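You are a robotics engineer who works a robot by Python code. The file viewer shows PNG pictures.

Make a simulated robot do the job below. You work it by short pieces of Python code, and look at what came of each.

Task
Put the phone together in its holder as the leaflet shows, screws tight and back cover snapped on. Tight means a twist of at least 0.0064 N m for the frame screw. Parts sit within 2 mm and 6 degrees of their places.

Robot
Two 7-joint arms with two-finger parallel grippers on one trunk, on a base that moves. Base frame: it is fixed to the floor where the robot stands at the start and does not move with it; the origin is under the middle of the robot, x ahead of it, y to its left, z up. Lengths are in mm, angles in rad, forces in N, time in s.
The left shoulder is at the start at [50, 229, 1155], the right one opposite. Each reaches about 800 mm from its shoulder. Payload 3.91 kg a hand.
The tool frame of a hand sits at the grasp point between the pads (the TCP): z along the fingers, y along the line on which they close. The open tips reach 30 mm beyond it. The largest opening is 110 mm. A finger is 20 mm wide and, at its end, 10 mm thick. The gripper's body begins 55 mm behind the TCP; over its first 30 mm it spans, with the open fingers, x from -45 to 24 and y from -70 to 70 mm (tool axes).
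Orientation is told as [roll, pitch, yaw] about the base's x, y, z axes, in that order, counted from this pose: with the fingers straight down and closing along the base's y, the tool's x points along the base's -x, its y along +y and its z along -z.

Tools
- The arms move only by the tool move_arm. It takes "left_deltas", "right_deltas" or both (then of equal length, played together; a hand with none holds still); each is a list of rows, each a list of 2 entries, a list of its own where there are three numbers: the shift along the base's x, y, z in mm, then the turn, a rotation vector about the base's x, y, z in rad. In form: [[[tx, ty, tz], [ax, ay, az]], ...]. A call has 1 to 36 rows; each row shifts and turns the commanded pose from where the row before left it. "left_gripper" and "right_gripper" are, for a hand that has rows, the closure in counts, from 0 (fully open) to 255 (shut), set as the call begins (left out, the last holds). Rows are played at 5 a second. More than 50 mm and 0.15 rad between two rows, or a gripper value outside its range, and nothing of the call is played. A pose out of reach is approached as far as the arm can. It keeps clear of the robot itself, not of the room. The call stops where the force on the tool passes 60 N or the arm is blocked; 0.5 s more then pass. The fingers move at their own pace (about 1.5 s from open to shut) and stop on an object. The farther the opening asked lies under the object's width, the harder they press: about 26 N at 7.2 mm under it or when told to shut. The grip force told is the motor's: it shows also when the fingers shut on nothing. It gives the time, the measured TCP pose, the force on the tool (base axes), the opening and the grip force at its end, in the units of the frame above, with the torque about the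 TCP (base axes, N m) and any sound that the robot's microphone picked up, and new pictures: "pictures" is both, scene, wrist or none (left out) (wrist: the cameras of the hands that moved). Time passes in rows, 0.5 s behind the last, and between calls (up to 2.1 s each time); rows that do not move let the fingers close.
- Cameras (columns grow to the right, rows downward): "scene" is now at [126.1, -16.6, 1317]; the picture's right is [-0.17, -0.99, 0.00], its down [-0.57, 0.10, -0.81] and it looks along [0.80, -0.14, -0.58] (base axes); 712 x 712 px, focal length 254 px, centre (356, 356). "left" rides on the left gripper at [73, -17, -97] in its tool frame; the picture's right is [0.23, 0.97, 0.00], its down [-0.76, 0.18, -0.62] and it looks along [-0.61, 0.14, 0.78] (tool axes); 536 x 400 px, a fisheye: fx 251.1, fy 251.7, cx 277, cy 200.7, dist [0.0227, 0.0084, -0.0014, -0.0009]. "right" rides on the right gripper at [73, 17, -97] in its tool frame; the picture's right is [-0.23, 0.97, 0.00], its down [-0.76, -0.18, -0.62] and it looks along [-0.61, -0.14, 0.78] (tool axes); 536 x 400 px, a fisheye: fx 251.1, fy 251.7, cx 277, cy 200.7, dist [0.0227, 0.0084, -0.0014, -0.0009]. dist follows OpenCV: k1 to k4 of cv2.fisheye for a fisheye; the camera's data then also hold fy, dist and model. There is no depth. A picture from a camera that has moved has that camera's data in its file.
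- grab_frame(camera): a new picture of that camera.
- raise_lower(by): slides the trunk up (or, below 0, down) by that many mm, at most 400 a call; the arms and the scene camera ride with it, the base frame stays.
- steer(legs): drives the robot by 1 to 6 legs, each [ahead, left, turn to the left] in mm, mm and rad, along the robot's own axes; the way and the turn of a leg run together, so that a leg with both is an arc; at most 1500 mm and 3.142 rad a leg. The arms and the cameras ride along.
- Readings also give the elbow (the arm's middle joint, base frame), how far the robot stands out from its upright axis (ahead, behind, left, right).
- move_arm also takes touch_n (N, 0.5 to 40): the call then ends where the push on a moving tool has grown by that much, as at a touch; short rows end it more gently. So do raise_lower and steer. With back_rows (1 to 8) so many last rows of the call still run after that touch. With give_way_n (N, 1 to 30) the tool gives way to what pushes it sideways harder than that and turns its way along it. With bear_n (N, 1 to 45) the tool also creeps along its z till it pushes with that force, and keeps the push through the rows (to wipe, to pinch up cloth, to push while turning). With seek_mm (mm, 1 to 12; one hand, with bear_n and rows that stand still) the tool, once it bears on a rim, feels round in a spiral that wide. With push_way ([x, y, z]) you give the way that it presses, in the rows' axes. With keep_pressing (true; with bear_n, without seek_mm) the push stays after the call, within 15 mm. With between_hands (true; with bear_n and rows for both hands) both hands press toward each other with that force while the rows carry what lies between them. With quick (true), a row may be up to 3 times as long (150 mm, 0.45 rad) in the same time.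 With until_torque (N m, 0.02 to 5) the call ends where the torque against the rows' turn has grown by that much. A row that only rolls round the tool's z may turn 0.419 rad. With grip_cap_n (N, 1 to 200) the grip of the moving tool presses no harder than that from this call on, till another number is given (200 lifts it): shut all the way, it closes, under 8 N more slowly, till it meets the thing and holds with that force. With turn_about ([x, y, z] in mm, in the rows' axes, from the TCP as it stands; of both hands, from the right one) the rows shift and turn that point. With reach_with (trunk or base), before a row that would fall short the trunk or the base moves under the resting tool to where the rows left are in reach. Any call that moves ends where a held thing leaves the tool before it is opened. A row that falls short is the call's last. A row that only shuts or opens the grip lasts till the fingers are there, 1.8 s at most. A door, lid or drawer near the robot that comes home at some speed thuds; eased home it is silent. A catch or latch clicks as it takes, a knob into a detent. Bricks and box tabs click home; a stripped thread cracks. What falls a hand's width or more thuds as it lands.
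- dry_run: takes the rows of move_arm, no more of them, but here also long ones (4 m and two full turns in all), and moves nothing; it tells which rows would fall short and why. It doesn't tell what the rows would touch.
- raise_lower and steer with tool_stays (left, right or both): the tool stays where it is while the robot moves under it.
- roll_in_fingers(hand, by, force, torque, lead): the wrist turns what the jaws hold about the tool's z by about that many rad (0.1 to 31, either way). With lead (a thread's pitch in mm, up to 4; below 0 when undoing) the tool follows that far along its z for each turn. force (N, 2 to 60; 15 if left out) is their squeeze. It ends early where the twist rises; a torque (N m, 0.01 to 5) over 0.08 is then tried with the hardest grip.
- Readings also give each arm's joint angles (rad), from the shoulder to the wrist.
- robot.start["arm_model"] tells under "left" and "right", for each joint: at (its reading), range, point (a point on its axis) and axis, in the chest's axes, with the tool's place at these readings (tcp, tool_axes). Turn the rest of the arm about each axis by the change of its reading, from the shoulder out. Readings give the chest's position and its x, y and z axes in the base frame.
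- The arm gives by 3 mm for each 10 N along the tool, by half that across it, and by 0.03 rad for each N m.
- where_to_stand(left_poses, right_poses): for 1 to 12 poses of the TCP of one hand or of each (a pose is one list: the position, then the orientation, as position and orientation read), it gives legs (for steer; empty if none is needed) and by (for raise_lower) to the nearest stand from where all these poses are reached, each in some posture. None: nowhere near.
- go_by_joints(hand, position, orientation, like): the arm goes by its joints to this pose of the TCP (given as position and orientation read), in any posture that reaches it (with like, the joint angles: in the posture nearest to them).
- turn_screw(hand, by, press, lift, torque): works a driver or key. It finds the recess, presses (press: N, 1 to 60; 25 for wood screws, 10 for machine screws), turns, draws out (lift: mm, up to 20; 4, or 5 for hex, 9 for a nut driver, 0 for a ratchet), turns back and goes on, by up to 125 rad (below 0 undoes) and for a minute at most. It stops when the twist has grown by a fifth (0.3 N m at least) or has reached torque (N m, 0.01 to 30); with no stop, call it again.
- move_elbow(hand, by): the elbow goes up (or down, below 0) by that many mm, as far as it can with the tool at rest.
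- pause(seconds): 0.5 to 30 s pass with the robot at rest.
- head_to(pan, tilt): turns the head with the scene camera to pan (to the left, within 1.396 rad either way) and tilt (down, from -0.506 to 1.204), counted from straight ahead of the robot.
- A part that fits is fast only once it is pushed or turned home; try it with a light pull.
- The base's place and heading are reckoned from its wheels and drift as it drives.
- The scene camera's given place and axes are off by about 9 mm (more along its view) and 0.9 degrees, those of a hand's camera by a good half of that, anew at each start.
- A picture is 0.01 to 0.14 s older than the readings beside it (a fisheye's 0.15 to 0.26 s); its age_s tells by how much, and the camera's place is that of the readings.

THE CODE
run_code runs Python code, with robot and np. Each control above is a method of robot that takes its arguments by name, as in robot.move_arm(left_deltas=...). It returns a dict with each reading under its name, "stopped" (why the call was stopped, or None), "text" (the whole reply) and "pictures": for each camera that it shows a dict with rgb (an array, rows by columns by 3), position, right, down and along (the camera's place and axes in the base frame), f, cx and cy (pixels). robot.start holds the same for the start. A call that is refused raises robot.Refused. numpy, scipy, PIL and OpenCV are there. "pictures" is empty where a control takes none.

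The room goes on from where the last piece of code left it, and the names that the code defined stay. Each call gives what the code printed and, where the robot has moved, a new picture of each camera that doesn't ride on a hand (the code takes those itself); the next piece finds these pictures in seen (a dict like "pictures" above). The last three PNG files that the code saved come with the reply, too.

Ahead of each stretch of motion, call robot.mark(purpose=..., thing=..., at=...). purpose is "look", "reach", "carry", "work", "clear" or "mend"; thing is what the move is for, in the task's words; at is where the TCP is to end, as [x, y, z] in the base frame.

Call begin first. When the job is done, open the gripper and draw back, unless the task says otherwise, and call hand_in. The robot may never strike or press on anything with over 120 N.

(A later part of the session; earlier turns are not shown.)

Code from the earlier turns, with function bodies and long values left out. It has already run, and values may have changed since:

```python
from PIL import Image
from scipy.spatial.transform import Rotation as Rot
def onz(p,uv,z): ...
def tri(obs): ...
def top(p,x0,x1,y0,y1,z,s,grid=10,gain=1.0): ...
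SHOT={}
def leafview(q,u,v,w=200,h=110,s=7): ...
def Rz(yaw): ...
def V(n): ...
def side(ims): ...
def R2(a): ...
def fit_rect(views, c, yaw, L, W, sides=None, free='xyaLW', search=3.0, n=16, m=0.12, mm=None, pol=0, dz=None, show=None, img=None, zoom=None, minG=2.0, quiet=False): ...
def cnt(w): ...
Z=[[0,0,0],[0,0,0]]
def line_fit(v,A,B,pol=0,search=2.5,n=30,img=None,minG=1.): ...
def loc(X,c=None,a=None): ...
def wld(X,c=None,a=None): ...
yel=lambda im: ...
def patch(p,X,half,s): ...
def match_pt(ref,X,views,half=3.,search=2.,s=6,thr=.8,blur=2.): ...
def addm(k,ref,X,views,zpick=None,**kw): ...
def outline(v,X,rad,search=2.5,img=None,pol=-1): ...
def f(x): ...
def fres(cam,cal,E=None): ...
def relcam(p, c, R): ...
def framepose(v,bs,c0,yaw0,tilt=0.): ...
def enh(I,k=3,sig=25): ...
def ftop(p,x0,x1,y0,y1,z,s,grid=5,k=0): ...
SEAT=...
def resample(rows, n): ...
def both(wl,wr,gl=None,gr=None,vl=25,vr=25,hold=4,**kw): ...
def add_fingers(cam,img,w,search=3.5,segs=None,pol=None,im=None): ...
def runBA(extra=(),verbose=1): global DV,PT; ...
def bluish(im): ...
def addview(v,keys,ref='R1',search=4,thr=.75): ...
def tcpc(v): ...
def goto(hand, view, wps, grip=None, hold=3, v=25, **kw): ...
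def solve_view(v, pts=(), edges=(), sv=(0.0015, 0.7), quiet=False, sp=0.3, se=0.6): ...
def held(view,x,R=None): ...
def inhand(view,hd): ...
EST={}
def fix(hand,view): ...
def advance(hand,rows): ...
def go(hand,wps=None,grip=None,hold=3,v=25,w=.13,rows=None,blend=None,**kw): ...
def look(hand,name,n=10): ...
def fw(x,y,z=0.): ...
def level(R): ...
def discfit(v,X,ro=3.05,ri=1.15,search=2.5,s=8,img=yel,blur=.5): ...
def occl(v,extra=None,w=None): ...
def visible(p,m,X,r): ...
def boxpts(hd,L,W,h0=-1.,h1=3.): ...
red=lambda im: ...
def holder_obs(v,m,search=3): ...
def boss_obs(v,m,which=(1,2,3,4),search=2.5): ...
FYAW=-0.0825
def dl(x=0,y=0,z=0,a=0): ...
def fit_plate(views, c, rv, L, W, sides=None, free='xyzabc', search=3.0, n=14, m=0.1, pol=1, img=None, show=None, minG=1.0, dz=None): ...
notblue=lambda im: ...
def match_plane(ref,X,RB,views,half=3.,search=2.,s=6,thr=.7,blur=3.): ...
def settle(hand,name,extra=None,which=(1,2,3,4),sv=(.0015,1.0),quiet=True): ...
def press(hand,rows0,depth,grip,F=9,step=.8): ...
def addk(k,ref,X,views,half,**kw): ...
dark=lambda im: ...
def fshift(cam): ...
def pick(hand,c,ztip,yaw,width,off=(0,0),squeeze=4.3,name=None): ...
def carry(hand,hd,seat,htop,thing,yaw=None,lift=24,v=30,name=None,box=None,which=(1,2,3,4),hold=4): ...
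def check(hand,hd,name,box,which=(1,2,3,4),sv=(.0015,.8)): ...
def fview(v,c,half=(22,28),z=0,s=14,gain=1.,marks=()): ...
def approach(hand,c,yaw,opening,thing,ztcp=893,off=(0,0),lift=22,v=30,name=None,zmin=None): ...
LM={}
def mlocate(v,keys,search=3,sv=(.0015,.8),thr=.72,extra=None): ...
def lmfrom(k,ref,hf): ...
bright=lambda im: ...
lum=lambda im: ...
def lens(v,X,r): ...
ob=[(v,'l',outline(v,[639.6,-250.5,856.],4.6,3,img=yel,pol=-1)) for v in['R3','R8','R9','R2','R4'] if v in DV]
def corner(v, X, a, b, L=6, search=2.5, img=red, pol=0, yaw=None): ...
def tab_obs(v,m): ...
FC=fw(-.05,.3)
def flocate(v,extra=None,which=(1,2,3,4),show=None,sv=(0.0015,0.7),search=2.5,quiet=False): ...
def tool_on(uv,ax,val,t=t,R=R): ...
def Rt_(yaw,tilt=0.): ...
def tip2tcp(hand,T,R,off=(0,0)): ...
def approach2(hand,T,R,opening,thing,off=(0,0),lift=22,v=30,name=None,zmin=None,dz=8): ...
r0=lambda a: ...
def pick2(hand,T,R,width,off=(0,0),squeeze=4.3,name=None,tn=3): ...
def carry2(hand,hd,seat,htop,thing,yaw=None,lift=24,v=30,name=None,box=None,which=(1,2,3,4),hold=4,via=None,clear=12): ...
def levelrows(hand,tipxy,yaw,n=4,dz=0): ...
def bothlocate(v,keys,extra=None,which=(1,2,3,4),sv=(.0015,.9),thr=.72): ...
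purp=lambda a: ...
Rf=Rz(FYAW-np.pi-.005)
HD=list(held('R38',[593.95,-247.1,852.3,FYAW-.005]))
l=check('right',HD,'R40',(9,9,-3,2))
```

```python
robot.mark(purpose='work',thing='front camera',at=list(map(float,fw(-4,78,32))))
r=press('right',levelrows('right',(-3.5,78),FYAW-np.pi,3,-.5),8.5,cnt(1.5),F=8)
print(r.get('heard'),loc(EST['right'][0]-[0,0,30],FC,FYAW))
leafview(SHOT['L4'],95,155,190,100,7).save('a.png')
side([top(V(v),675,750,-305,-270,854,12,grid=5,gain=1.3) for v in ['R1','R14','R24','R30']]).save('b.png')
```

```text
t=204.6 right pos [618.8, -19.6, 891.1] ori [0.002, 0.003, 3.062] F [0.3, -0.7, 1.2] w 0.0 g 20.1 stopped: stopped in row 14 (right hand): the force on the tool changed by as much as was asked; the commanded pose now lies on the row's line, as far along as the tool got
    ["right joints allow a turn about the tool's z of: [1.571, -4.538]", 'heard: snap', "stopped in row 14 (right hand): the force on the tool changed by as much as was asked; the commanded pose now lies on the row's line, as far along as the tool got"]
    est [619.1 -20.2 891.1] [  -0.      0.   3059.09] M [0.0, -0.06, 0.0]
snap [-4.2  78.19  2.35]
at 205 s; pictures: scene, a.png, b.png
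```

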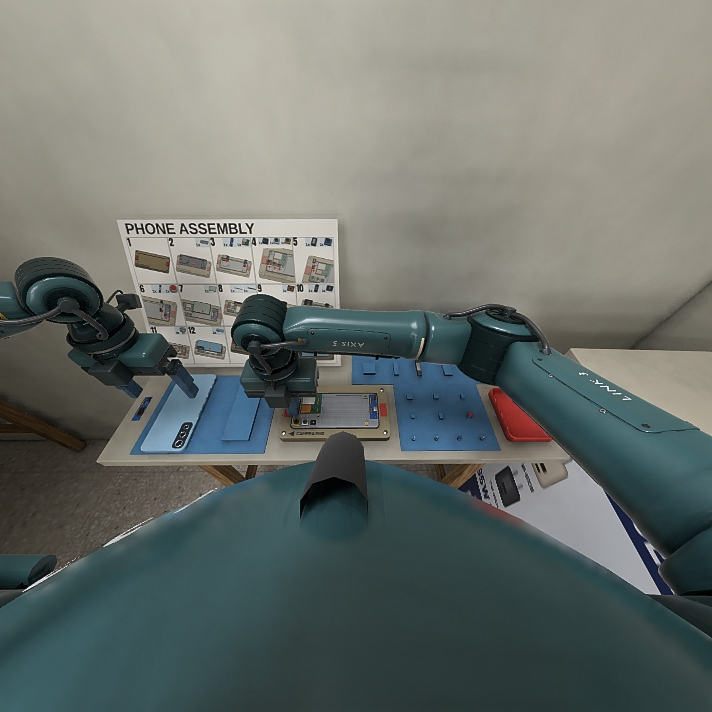

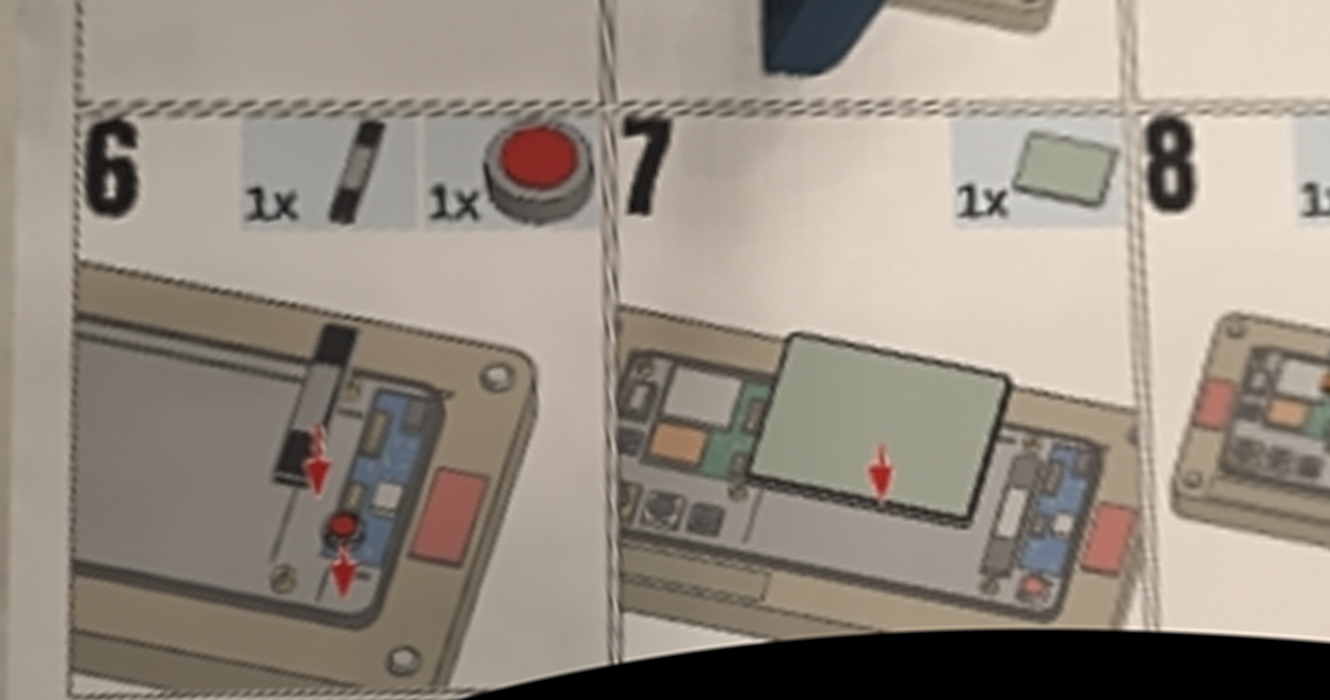

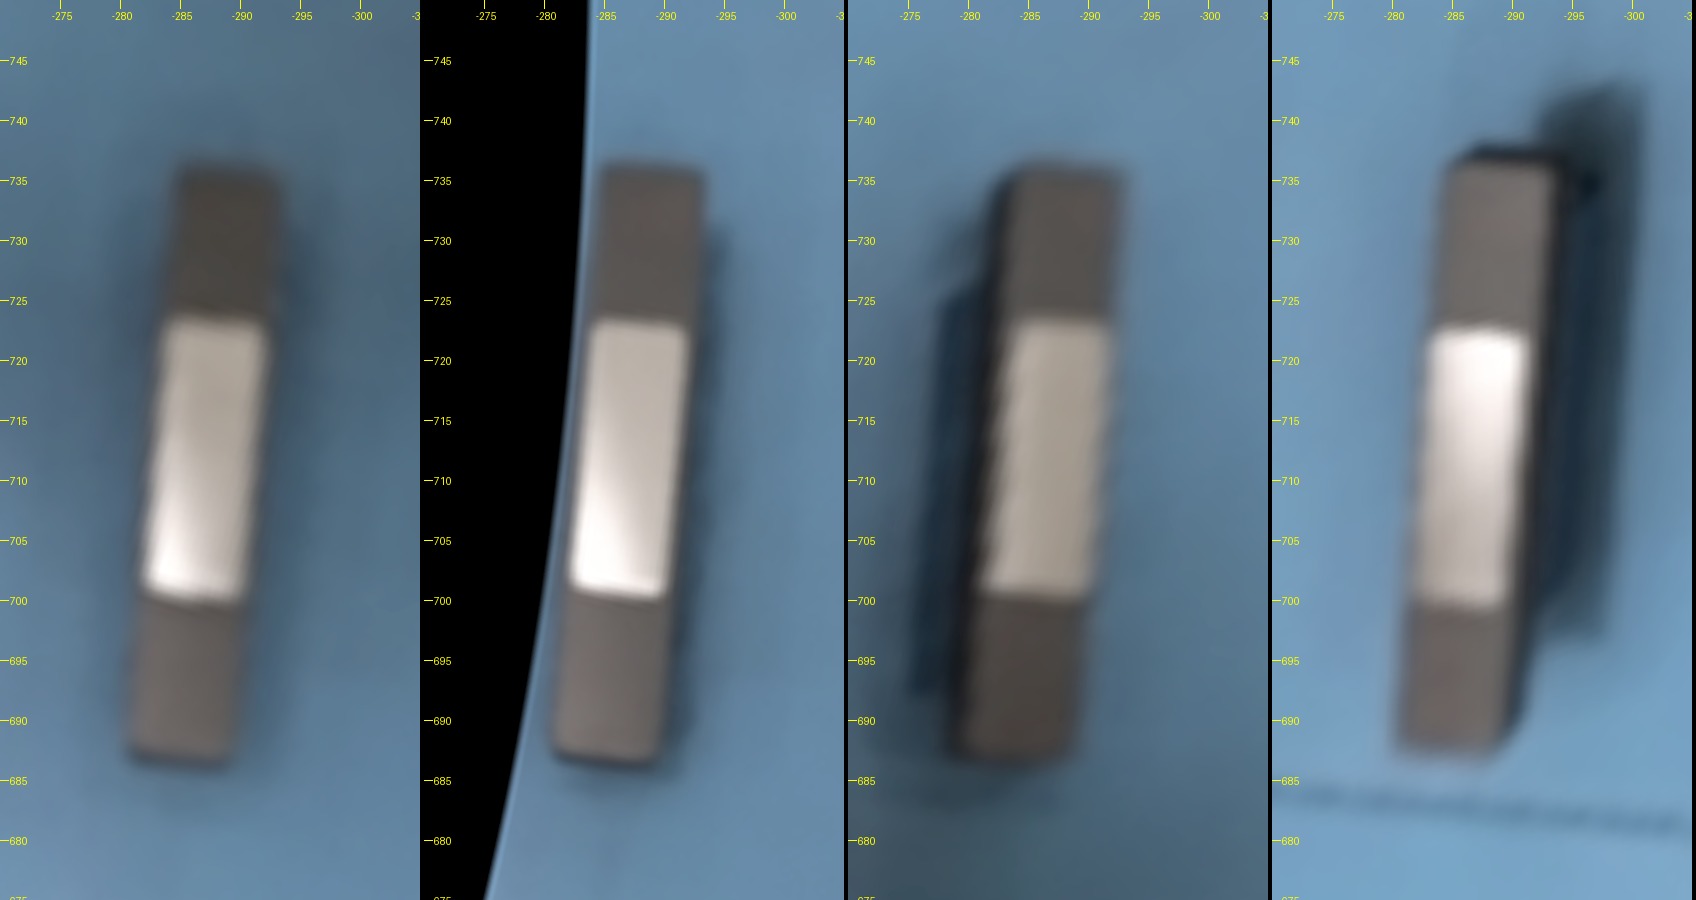

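```python
side([fview(v,(0,-66),half=(42,20),z=0,s=11,gain=1.2,marks=[SEAT['spk'],SEAT['motor']]) for v in ['R37','R38','R24','R25']]).save('a.png')
x=fit_rect(['R1','R2','R14','R24','R30','R31'],[711.8,-287,854],FYAW,22.5,7.6,free='xyzaLW',search=2,n=8,m=.15,pol=1,img=r0)
```

```text
rect c [ 711.51 -286.87  854.58] yaw -0.0861 L 22.41 W 7.95 med res 0.20 [('R1', '+x', 8), ('R1', '+y', 8), ('R1', '-x', 8), ('R1', '-y', 8), ('R2', '+x', 8), ('R2', '+y', 8), ('R2', '-x', 8), ('R2', '-y', 8), ('R14', '+x', 8), ('R14', '-x', 8), ('R14', '-y', 8), ('R24', '+x', 8), ('R24', '+y', 8), ('R24', '-x', 8), ('R24', '-y', 8), ('R30', '+x', 8), ('R30', '+y', 8), ('R30', '-x', 8), ('R30', '-y', 8), ('R31', '+x', 8), ('R31', '+y', 8), ('R31', '-x', 8), ('R31', '-y', 8)]
at 205 s; pictures: a.png
```

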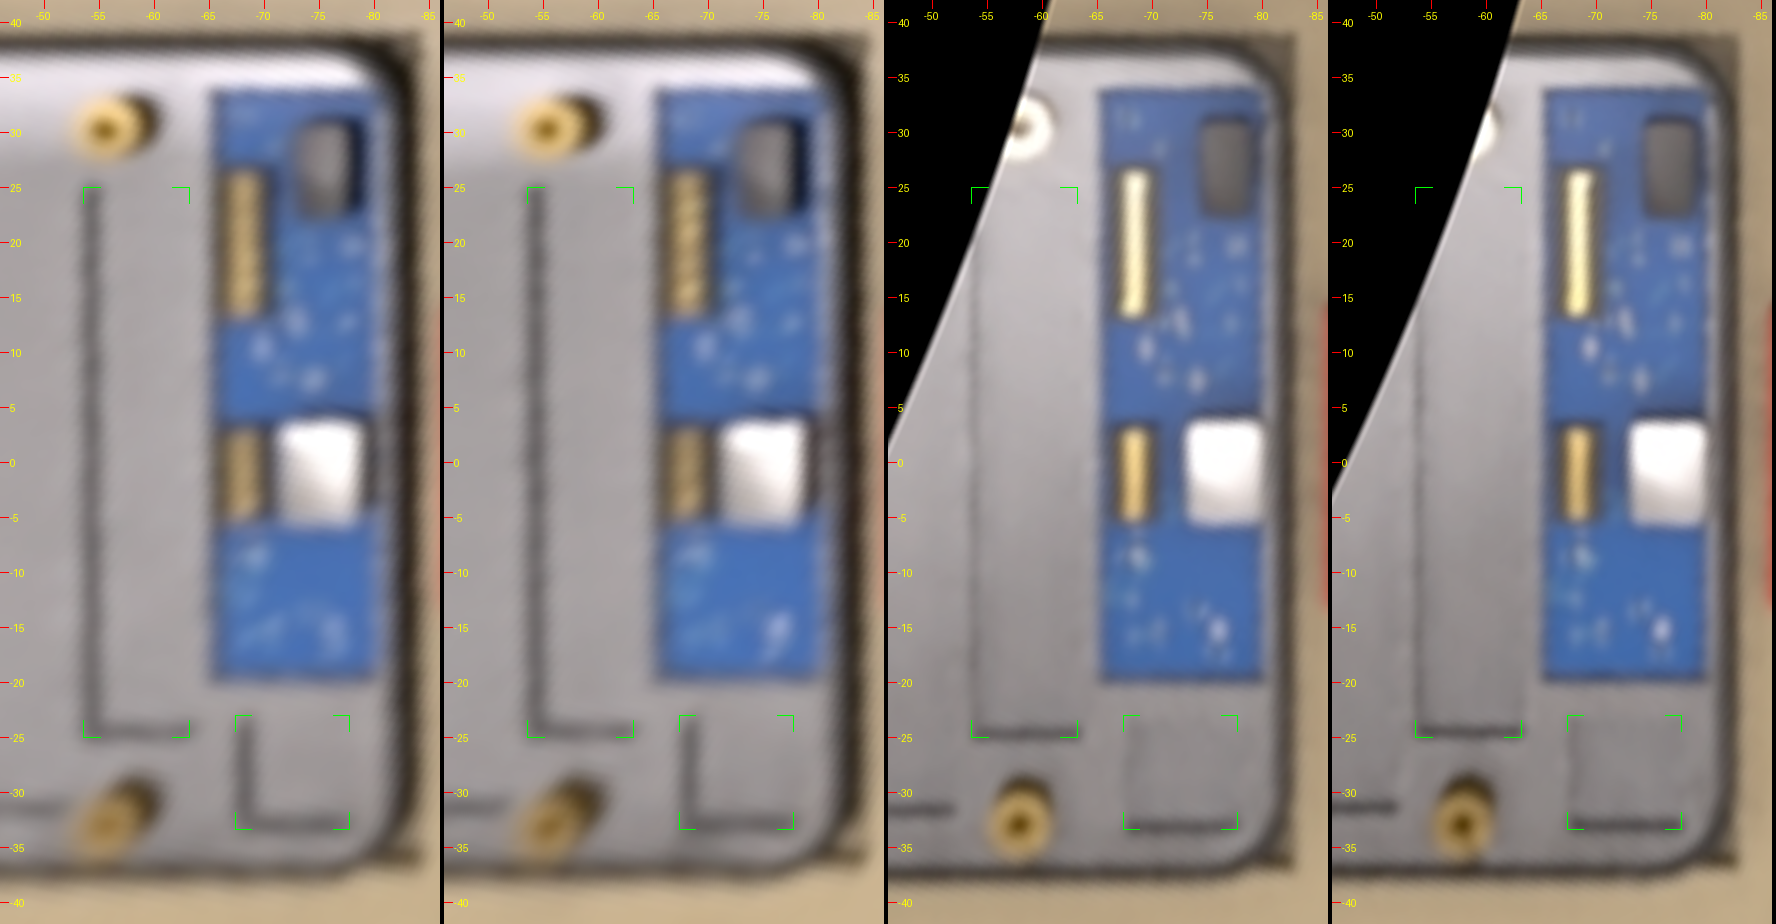

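```python
Rf=Rz(-0.086-np.pi)
approach2('right',[711.6,-286.9,860],Rf,19,'speaker',name='R42',lift=18)
bothlocate('R42',['mo','lab','n2','n3','st3','st4','st5','st6','coil'])
Image.fromarray(SHOT['R42']['rgb']).resize((1340,1000),Image.BICUBIC).save('a.png')
x=fit_rect(['R1','R2','R14','R24','R30','R31','R42'],[711.8,-287,854],FYAW,22.5,7.6,free='xyzaLW',search=2,n=8,m=.15,pol=1,img=r0)
x1=fit_rect(['R42'],x[:3],x[3],x[4],x[5],free='xyaLW',search=2,n=8,m=.15,pol=1,img=r0,show='b.png')
```

```text
t=208.4 right pos [709.6, -285.9, 889.0] ori [0.002, 0.003, 3.062] F [0.2, -0.5, 0.9] w 18.9 g 0.0 stopped: None
    ["right joints allow a turn about the tool's z of: [2.094, -4.014]"]
    est [ 710.53 -286.43  889.7 ] [   0.6     0.9  3057.51] M [-0.02, 0.02, 0.02]
['n3', 'H1']
R42 dv [-0.27  0.13 -1.15] [ 0.4   0.16 -0.76] pt res [0.32 0.37] edge rms 0.00 tcp [ 710.71 -286.92  890.41]
rect c [ 711.51 -286.92  854.58] yaw -0.0853 L 22.43 W 7.88 med res 0.11 [('R1', '+x', 8), ('R1', '+y', 8), ('R1', '-x', 8), ('R1', '-y', 8), ('R2', '+x', 8), ('R2', '+y', 8), ('R2', '-x', 8), ('R2', '-y', 8), ('R14', '+x', 8), ('R14', '-x', 8), ('R14', '-y', 8), ('R24', '+x', 8), ('R24', '+y', 8), ('R24', '-x', 8), ('R24', '-y', 8), ('R30', '+x', 8), ('R30', '+y', 8), ('R30', '-x', 8), ('R30', '-y', 8), ('R31', '+x', 8), ('R31', '+y', 8), ('R31', '-x', 8), ('R31', '-y', 8), ('R42', '+x', 8), ('R42', '+y', 8), ('R42', '-x', 8), ('R42', '-y', 8)]
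rect c [ 711.48 -287.06  854.58] yaw -0.0799 L 22.51 W 7.73 med res 0.09 [('R42', '+x', 8), ('R42', '+y', 8), ('R42', '-x', 8), ('R42', '-y', 8)]
at 208 s; pictures: scene, a.png, b.png
```

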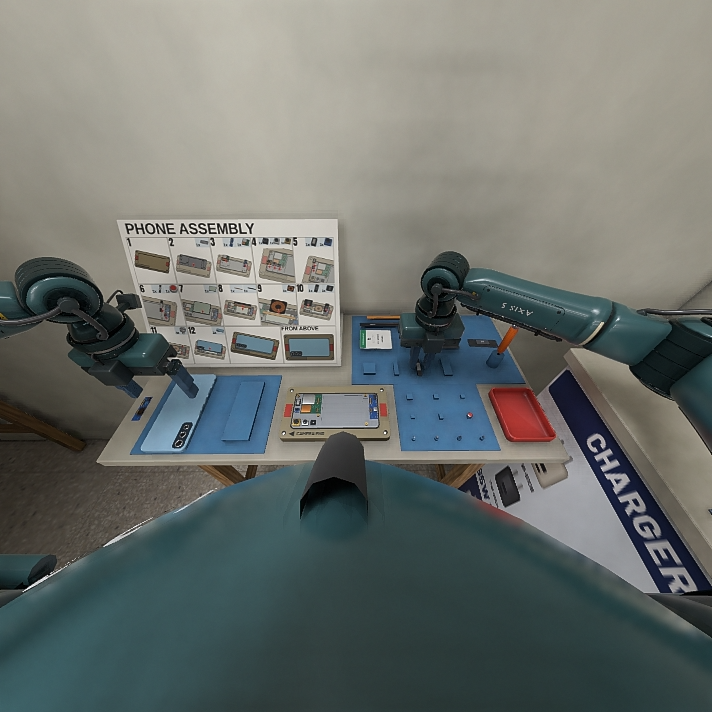

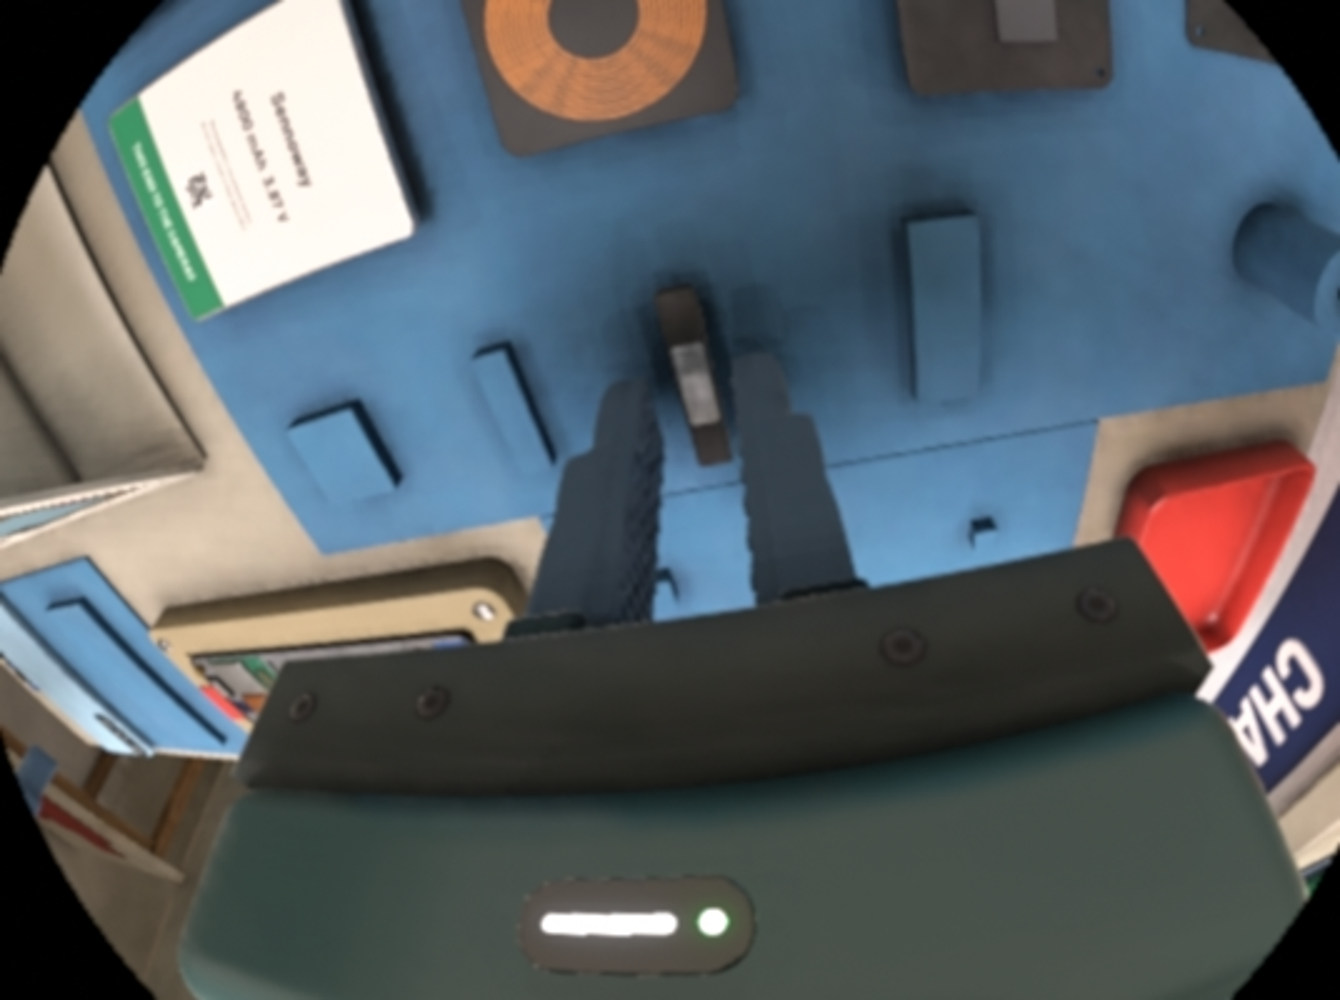

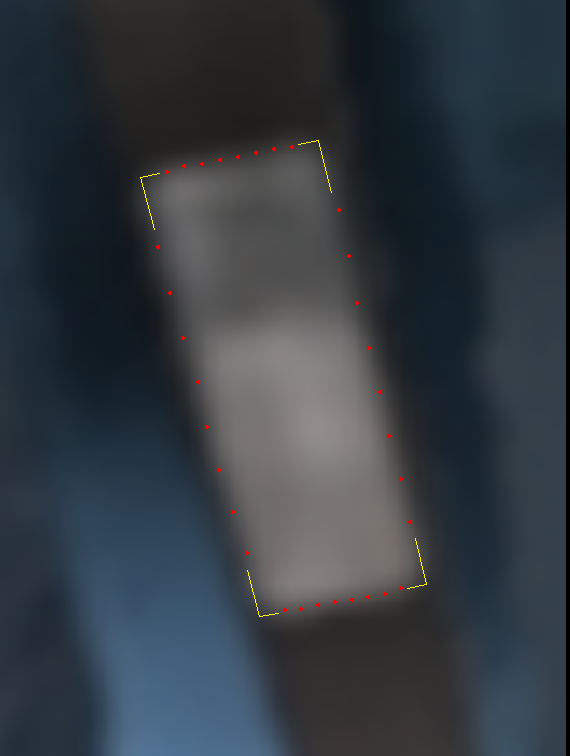

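```python
Rf=Rz(-0.083-np.pi)
r=pick2('right',[711.5,-287.0,851.6],Rf,8.9,squeeze=3.8,name='R43')
if r:
    bothlocate('R43',['mo','lab','n2','n3','st3','st4','st5','st6','coil'],thr=.65)
    x1=fit_rect(['R43'],x[:3],x[3],x[4],x[5],free='xya',sides=['+x','-x','+y'],search=2,n=8,m=.15,pol=1,img=r0,show='b.png')
    HD=list(held('R43',x1)); print(HD[0],Rot.from_matrix(HD[1]).as_euler('xyz'))
    top(V('R43'),680,745,-305,-270,854.3,14,grid=5,gain=1.5).save('a.png')
```

```text
pick tcp [ 710.82 -286.75  881.6 ]
t=209.4 right pos [710.5, -284.9, 881.2] ori [0.002, 0.003, 3.062] F [-0.2, -0.9, 0.0] w 18.9 g 0.1 stopped: None
    ["right joints allow a turn about the tool's z of: [2.094, -4.014]"]
    est [ 710.82 -286.75  881.6 ] [   0.      0.   3058.59] M [0.0, 0.01, 0.01]
t=210.6 right pos [710.5, -284.8, 881.3] ori [0.003, 0.003, 3.062] F [-0.1, -0.2, -0.3] w 8.5 g 16.3 stopped: None
    ["right joints allow a turn about the tool's z of: [2.094, -4.014]"]
    est [ 710.82 -286.75  881.6 ] [   0.      0.   3058.59] M [0.01, -0.06, 0.05]
['n2', 'n3']
R43 dv [ 0.09 -0.38 -0.01] [-0.84 -0.19 -0.29] pt res [0.25 0.05] edge rms 0.00 tcp [ 711.41 -286.02  881.7 ]
rect c [ 711.88 -286.23  854.58] yaw -0.1191 L 22.43 W 7.88 med res 0.10 [('R43', '+x', 8), ('R43', '-x', 8), ('R43', '+y', 8)]
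[ 0.48  0.18 27.12] [ 3.14 -0.    0.04]
at 211 s; pictures: scene, b.png, a.png
```

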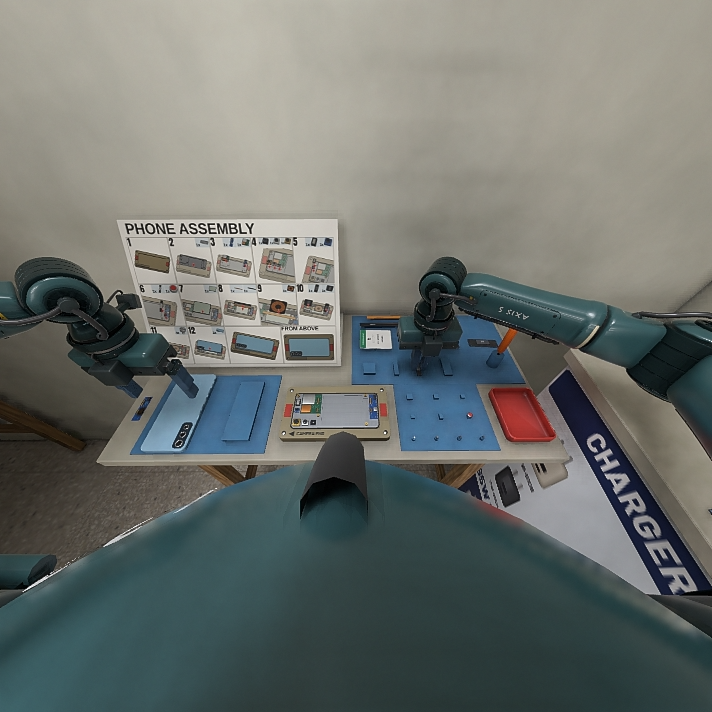

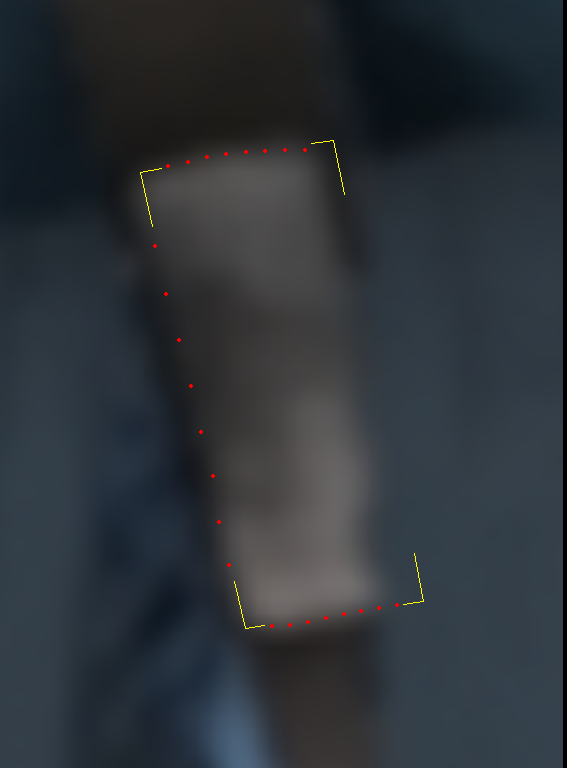

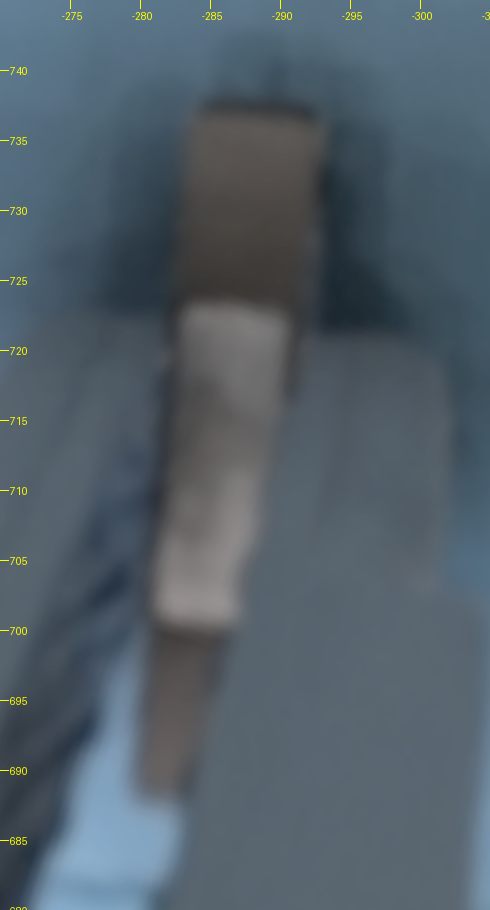

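```python
HD[0][:2]=[0.55,0.1]; HD[1]=Rf.T@R2(-0.083)
l=carry2('right',HD,SEAT['spk'],9.5,'speaker',name='R44',box=(51,10,-5,1),lift=24)
l=check('right',HD,'R44',(51,10,-5,1))
c_,a_=inhand('R44',HD)
x1=fit_rect(['R44'],c_-[0,0,.6],a_,49.3,8.9,free='xyaL',sides=['+x','-x','+y'],search=1.5,n=20,m=.05,pol=-1,img=lum,show='a.png'); print(loc(x1[:3],FC,FYAW),x1[3]-FYAW)
fview('R44',(0,-60),half=(38,20),z=l[2]-.6,s=12,gain=1.3,marks=[(l[0],l[1],49.3,8.9)]).save('b.png')
```

```text
t=214.5 right pos [610.8, -155.3, 895.7] ori [0.003, 0.003, 3.062] F [-0.4, -0.5, -0.4] w 8.4 g 15.5 stopped: None
    ["right joints allow a turn about the tool's z of: [1.571, -4.538]"]
    est [ 611.28 -156.15  895.47] [   0.9     0.9  3059.96] M [-0.02, -0.01, -0.01]
R44 ['H1', 'H2', 'H3', 'H4', 'tr', 'tx1', 'tx2', 'F1', 'F3', 'Tl1', 'Tl3', 'Tl2', 'Tl4', 'Tr1', 'Tr2', 'Tr3', 'Tr4'] dv [ 0.39 -0.2   0.24] part [ -0.25 -58.57   9.25] yaw 0.0017 tips 6.36
R44 ['H1', 'H2', 'H3', 'H4', 'tr', 'tx1', 'tx2', 'F1', 'F3', 'Tl1', 'Tl3', 'Tl2', 'Tl4', 'Tr1', 'Tr2', 'Tr3', 'Tr4'] dv [-0.04  0.08  0.01] part [ -0.26 -58.56   9.26] yaw 0.0020 tips 6.37
rect c [ 612.33 -156.01  867.41] yaw -0.0702 L 50.91 W 8.90 med res 0.16 [('R44', '+x', 20), ('R44', '-x', 11), ('R44', '+y', 20)]
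[  0.25 -57.72   8.66] 0.012339790500873776
at 215 s; pictures: scene, a.png, b.png
```

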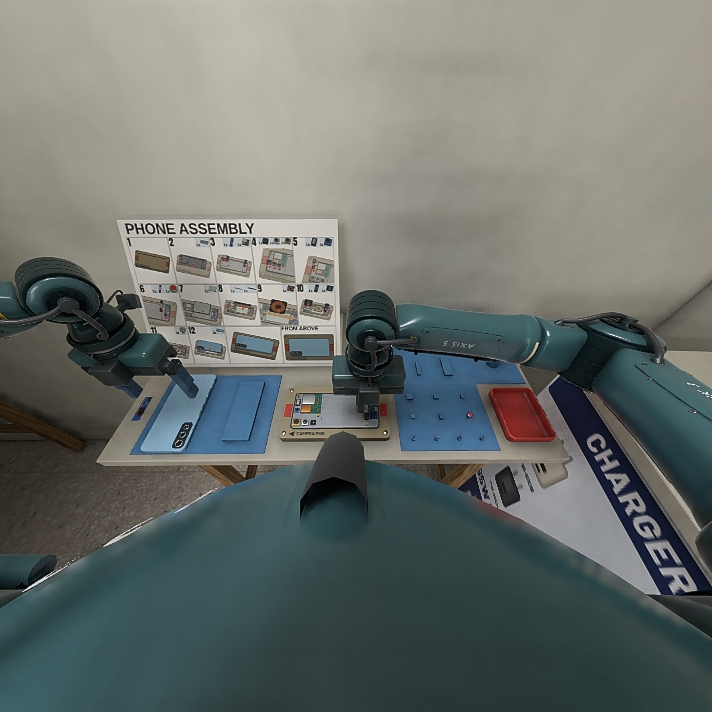

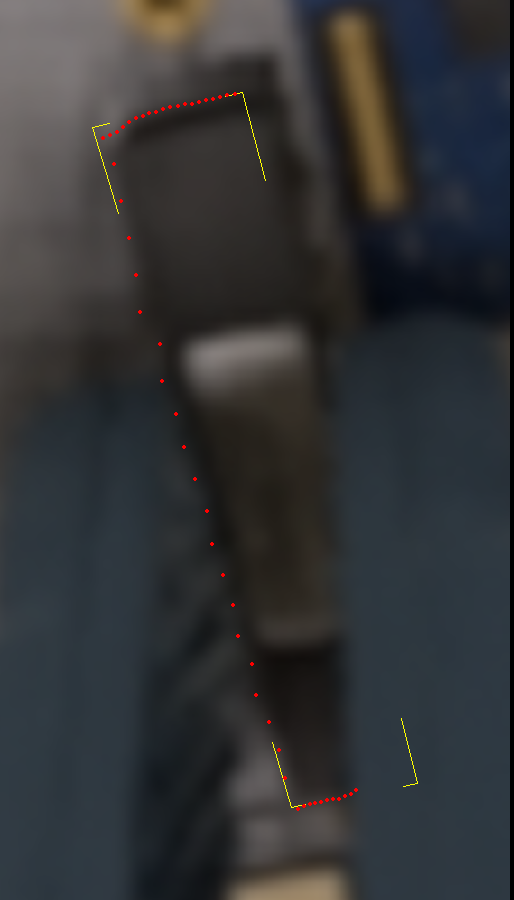

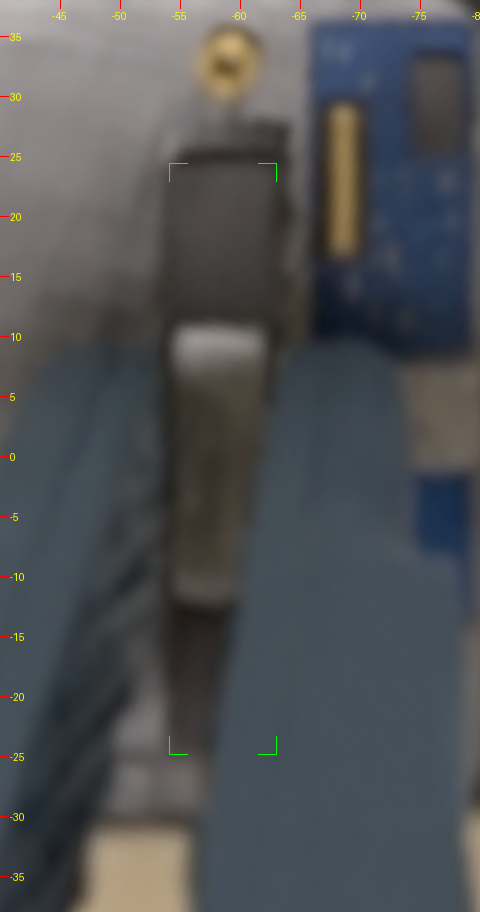

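```python
HD[0][1]=-0.05
r=go('right',rows=[dl(.1,0,-1.3,-.002),dl(.1,0,-1.1,-.002),dl(z=-.8),dl(z=-.6),dl(z=-.4)],hold=3,touch_n=2.5)
l=check('right',HD,'R45',(51,10,-5,1))
fview('R45',(0,-60),half=(38,20),z=l[2]-.6,s=12,gain=1.3,marks=[(l[0],l[1],49.3,8.9)]).save('b.png')
if abs(l[1]+58.4)<.55 and abs(l[0])<.6 and l[2]<6:
    robot.mark(purpose='clear',thing='speaker',at=list(map(float,EST['right'][0]+[0,0,5])))
    r=go('right',rows=[Z]*3+[dl(z=1.5),dl(z=2.0),dl(z=1.5)],grip=cnt(13.5),hold=3)
    look('right','R46'); flocate('R46',quiet=True); fix('right','R46'); print(loc(EST['right'][0]-[0,0,30],FC,FYAW))
    side([fview('R46',(0,-60),half=(38,20),z=z,s=12,gain=1.3,marks=[SEAT['spk']]) for z in(0,2.5)]).save('a.png')
```

```text
t=216.3 right pos [611.2, -156.7, 890.3] ori [0.003, 0.003, 3.062] F [0.4, -0.7, 0.5] w 8.4 g 16.1 stopped: None
    ["right joints allow a turn about the tool's z of: [1.571, -4.538]"]
    est [ 611.36 -156.63  890.92] [   1.49    1.77 3057.06] M [0.01, 0.04, 0.01]
R45 ['H1', 'H2', 'H3', 'H4', 'tr', 'tx1', 'tx2', 'F3', 'Tl1', 'Tl3', 'Tl2', 'Tl4', 'Tr1', 'Tr2', 'Tr3', 'Tr4'] dv [-0.12 -0.35 -0.23] part [  0.41 -58.44   5.  ] yaw 0.0007 tips 2.11
t=218.5 right pos [611.8, -156.9, 895.2] ori [0.003, 0.004, 3.052] F [-0.1, 0.0, -0.1] w 13.4 g 0.1 stopped: None
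    ["right joints allow a turn about the tool's z of: [1.571, -4.538]"]
    est [ 611.81 -156.73  895.86] [   0.22    2.42 3059.84] M [-0.04, 0.01, 0.01]
[  0.15 -58.45   8.22]
at 219 s; pictures: scene, b.png, a.png
```

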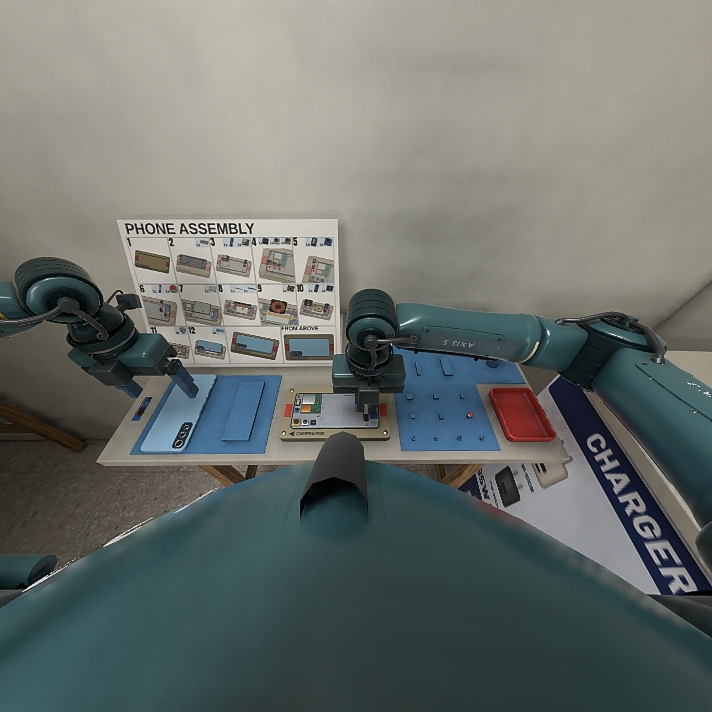

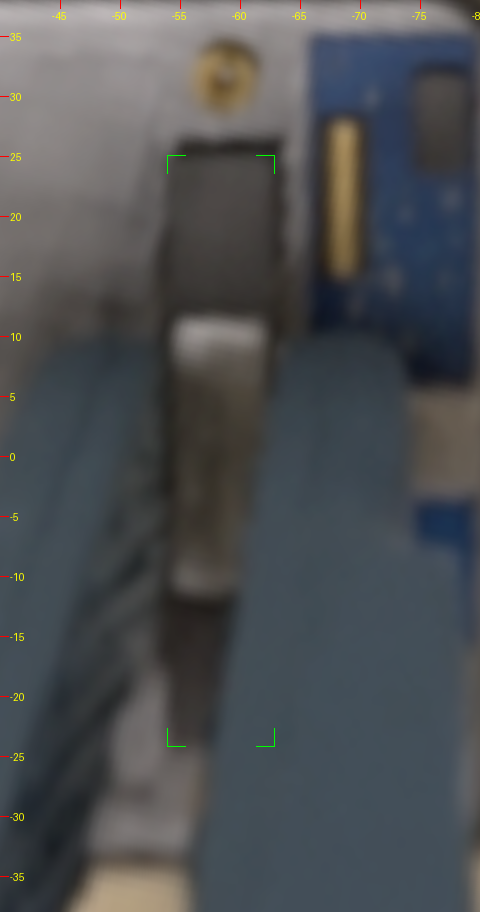

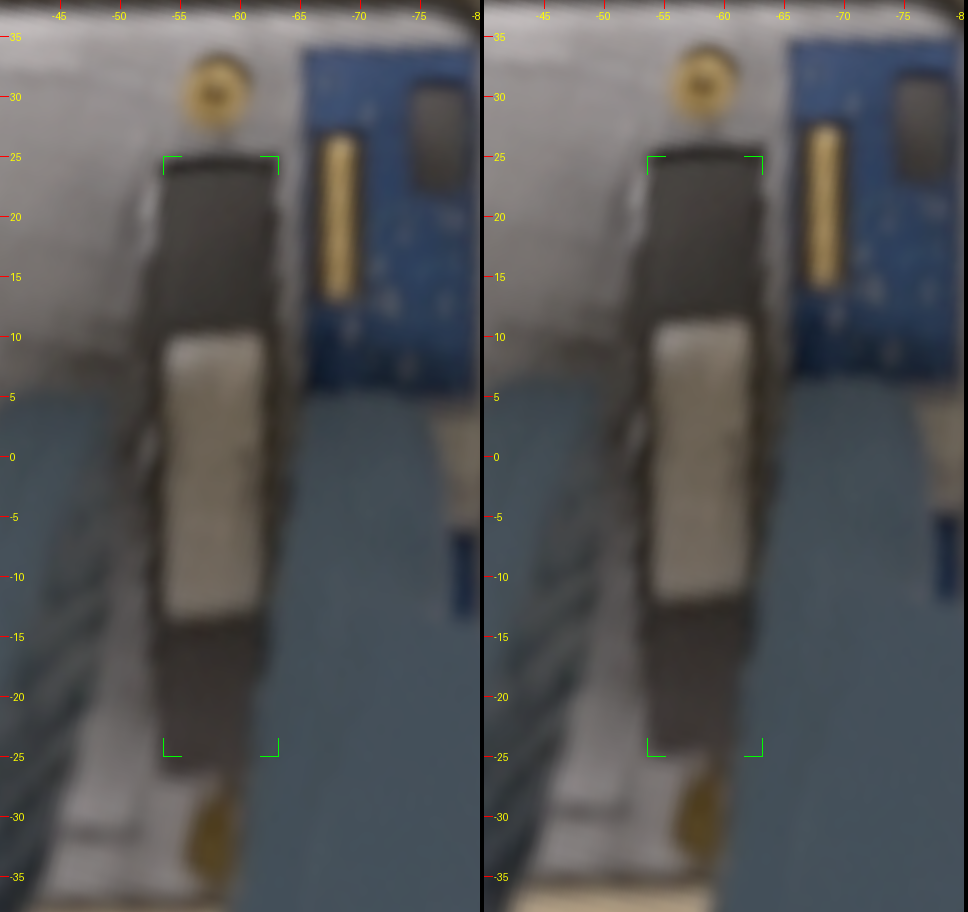

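```python
robot.mark(purpose='work',thing='speaker',at=list(map(float,fw(0,-58.4,32.5))))
r=press('right',[dl(z=-.8)]*2,8.5,cnt(3),F=8)
print(r.get('heard'),loc(EST['right'][0]-[0,0,30],FC,FYAW))
side([top(V(v),572,598,-368,-342,854,13,grid=5,gain=1.3) for v in ['R8','R14','R15','R37','R38']]).save('b.png')
ob=[(V(v),outline(v,np.array([585.2,-353.7,854.]),3.2,2.5,img=red,pol=1)) for v in ['R8','R9','R14','R15','R37','R38']]
print(tri(ob))
```

```text
t=221.5 right pos [609.3, -157.5, 890.4] ori [0.003, 0.004, 3.052] F [-0.4, -0.3, 0.5] w 3.4 g 0.2 stopped: stopped in row 11 (right hand): the force on the tool changed by as much as was asked; the commanded pose now lies on the row's line, as far along as the tool got
    ["right joints allow a turn about the tool's z of: [1.571, -4.538]", 'heard: snap', "stopped in row 11 (right hand): the force on the tool changed by as much as was asked; the commanded pose now lies on the row's line, as far along as the tool got"]
    est [ 612.17 -156.73  890.4 ] [   3.07    2.08 3054.01] M [-0.01, 0.04, 0.01]
snap [  0.15 -58.45   1.65]
Traceback (most recent call last):
  File "code132", line 5, in <module>
    ob=[(V(v),outline(v,np.array([585.2,-353.7,854.]),3.2,2.5,img=red,pol=1)) for v in ['R8','R9','R14','R15','R37','R38']]
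              ~~~~~~~^^^^^^^^^^^^^^^^^^^^^^^^^^^^^^^^^^^^^^^^^^^^^^^^^^^^^^^
  File "code44", line 9, in outline
    (cx,cy),_,_=cv2.fitEllipse(np.array(P_,np.float32)); X=onz(p,(cx,cy),X[2])
                ~~~~~~~~~~~~~~^^^^^^^^^^^^^^^^^^^^^^^^^
cv2.error: OpenCV(4.12.0) /io/opencv/modules/imgproc/src/shapedescr.cpp:361: error: (-201:Incorrect size of input array) There should be at least 5 points to fit the ellipse in function 'fitEllipseNoDirect'
at 222 s; pictures: scene, b.png
```

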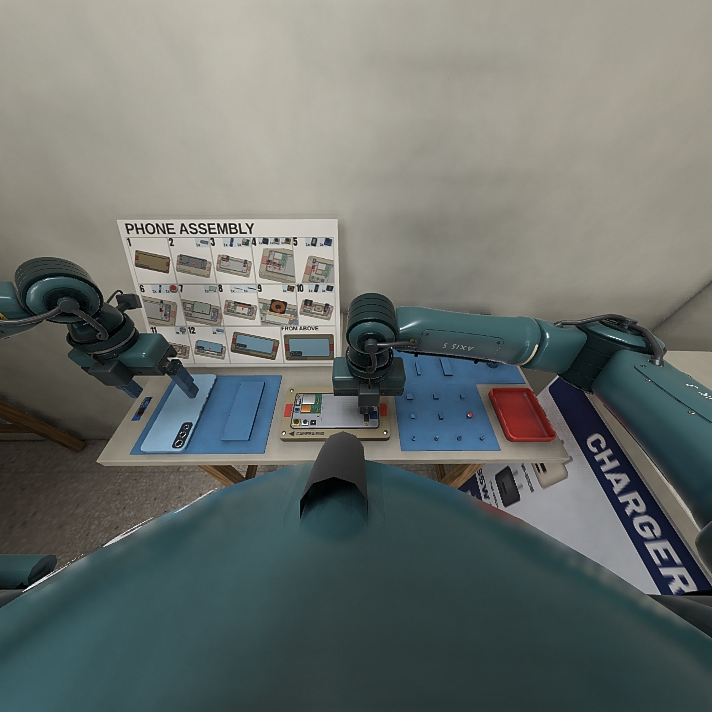

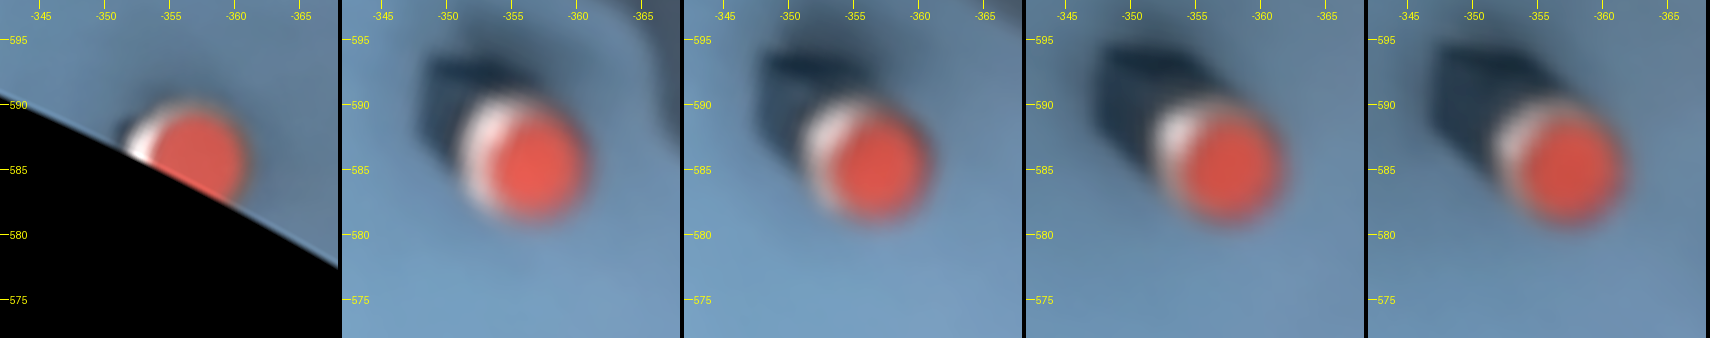

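```python
Rm_=Rz(FYAW-np.pi/2)
approach2('right',[585.2,-357.2,860],Rm_,20,'vibration motor',name='R47',lift=18,off=(2,0))
for k in ('ear','spk'): LM.pop(k,None)
bothlocate('R47',['lab','n2','n3','st3','st4','st5','st6','coil'])
Image.fromarray(SHOT['R47']['rgb']).resize((1340,1000),Image.BICUBIC).save('a.png')
ob=[(V(v),discfit(v,np.array([585.2,-357.2,854.]),ro=3.9,ri=0,img=red)[0]) for v in ['R14','R15','R37','R38','R47']]
print(tri(ob),[onz(p,uv,854) for p,uv in ob])
top(V('R47'),572,598,-370,-344,854,24,grid=5,gain=1.3).save('b.png')
```

```text
t=226.4 right pos [584.2, -358.8, 890.3] ori [-0.004, -0.002, -1.649] F [-0.7, 0.7, 1.4] w 19.4 g 0.1 stopped: None
    ["right joints allow a turn about the tool's z of: [3.491, -2.443]"]
    est [ 584.61 -359.55  890.09] [   -1.2     -0.6  -1652.01] M [0.0, 0.0, -0.01]
['n3', 'st3', 'st4']
R47 dv [ 0.27 -0.05 -0.33] [-0.31 -0.96  0.01] pt res [0.22 0.27 0.02] edge rms 0.00 tcp [ 584.55 -358.72  889.46]
(array([ 586.14, -355.89,  855.8 ]), [0.3, 0.3, 0.6, 0.3, 0.4]) [array([ 585.32, -356.62,  854.  ]), array([ 585.2 , -356.71,  854.  ]), array([ 585.16, -357.51,  854.  ]), array([ 585.06, -357.36,  854.  ]), array([ 585.72, -356.6 ,  854.  ])]
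at 226 s; pictures: scene, a.png, b.png
```

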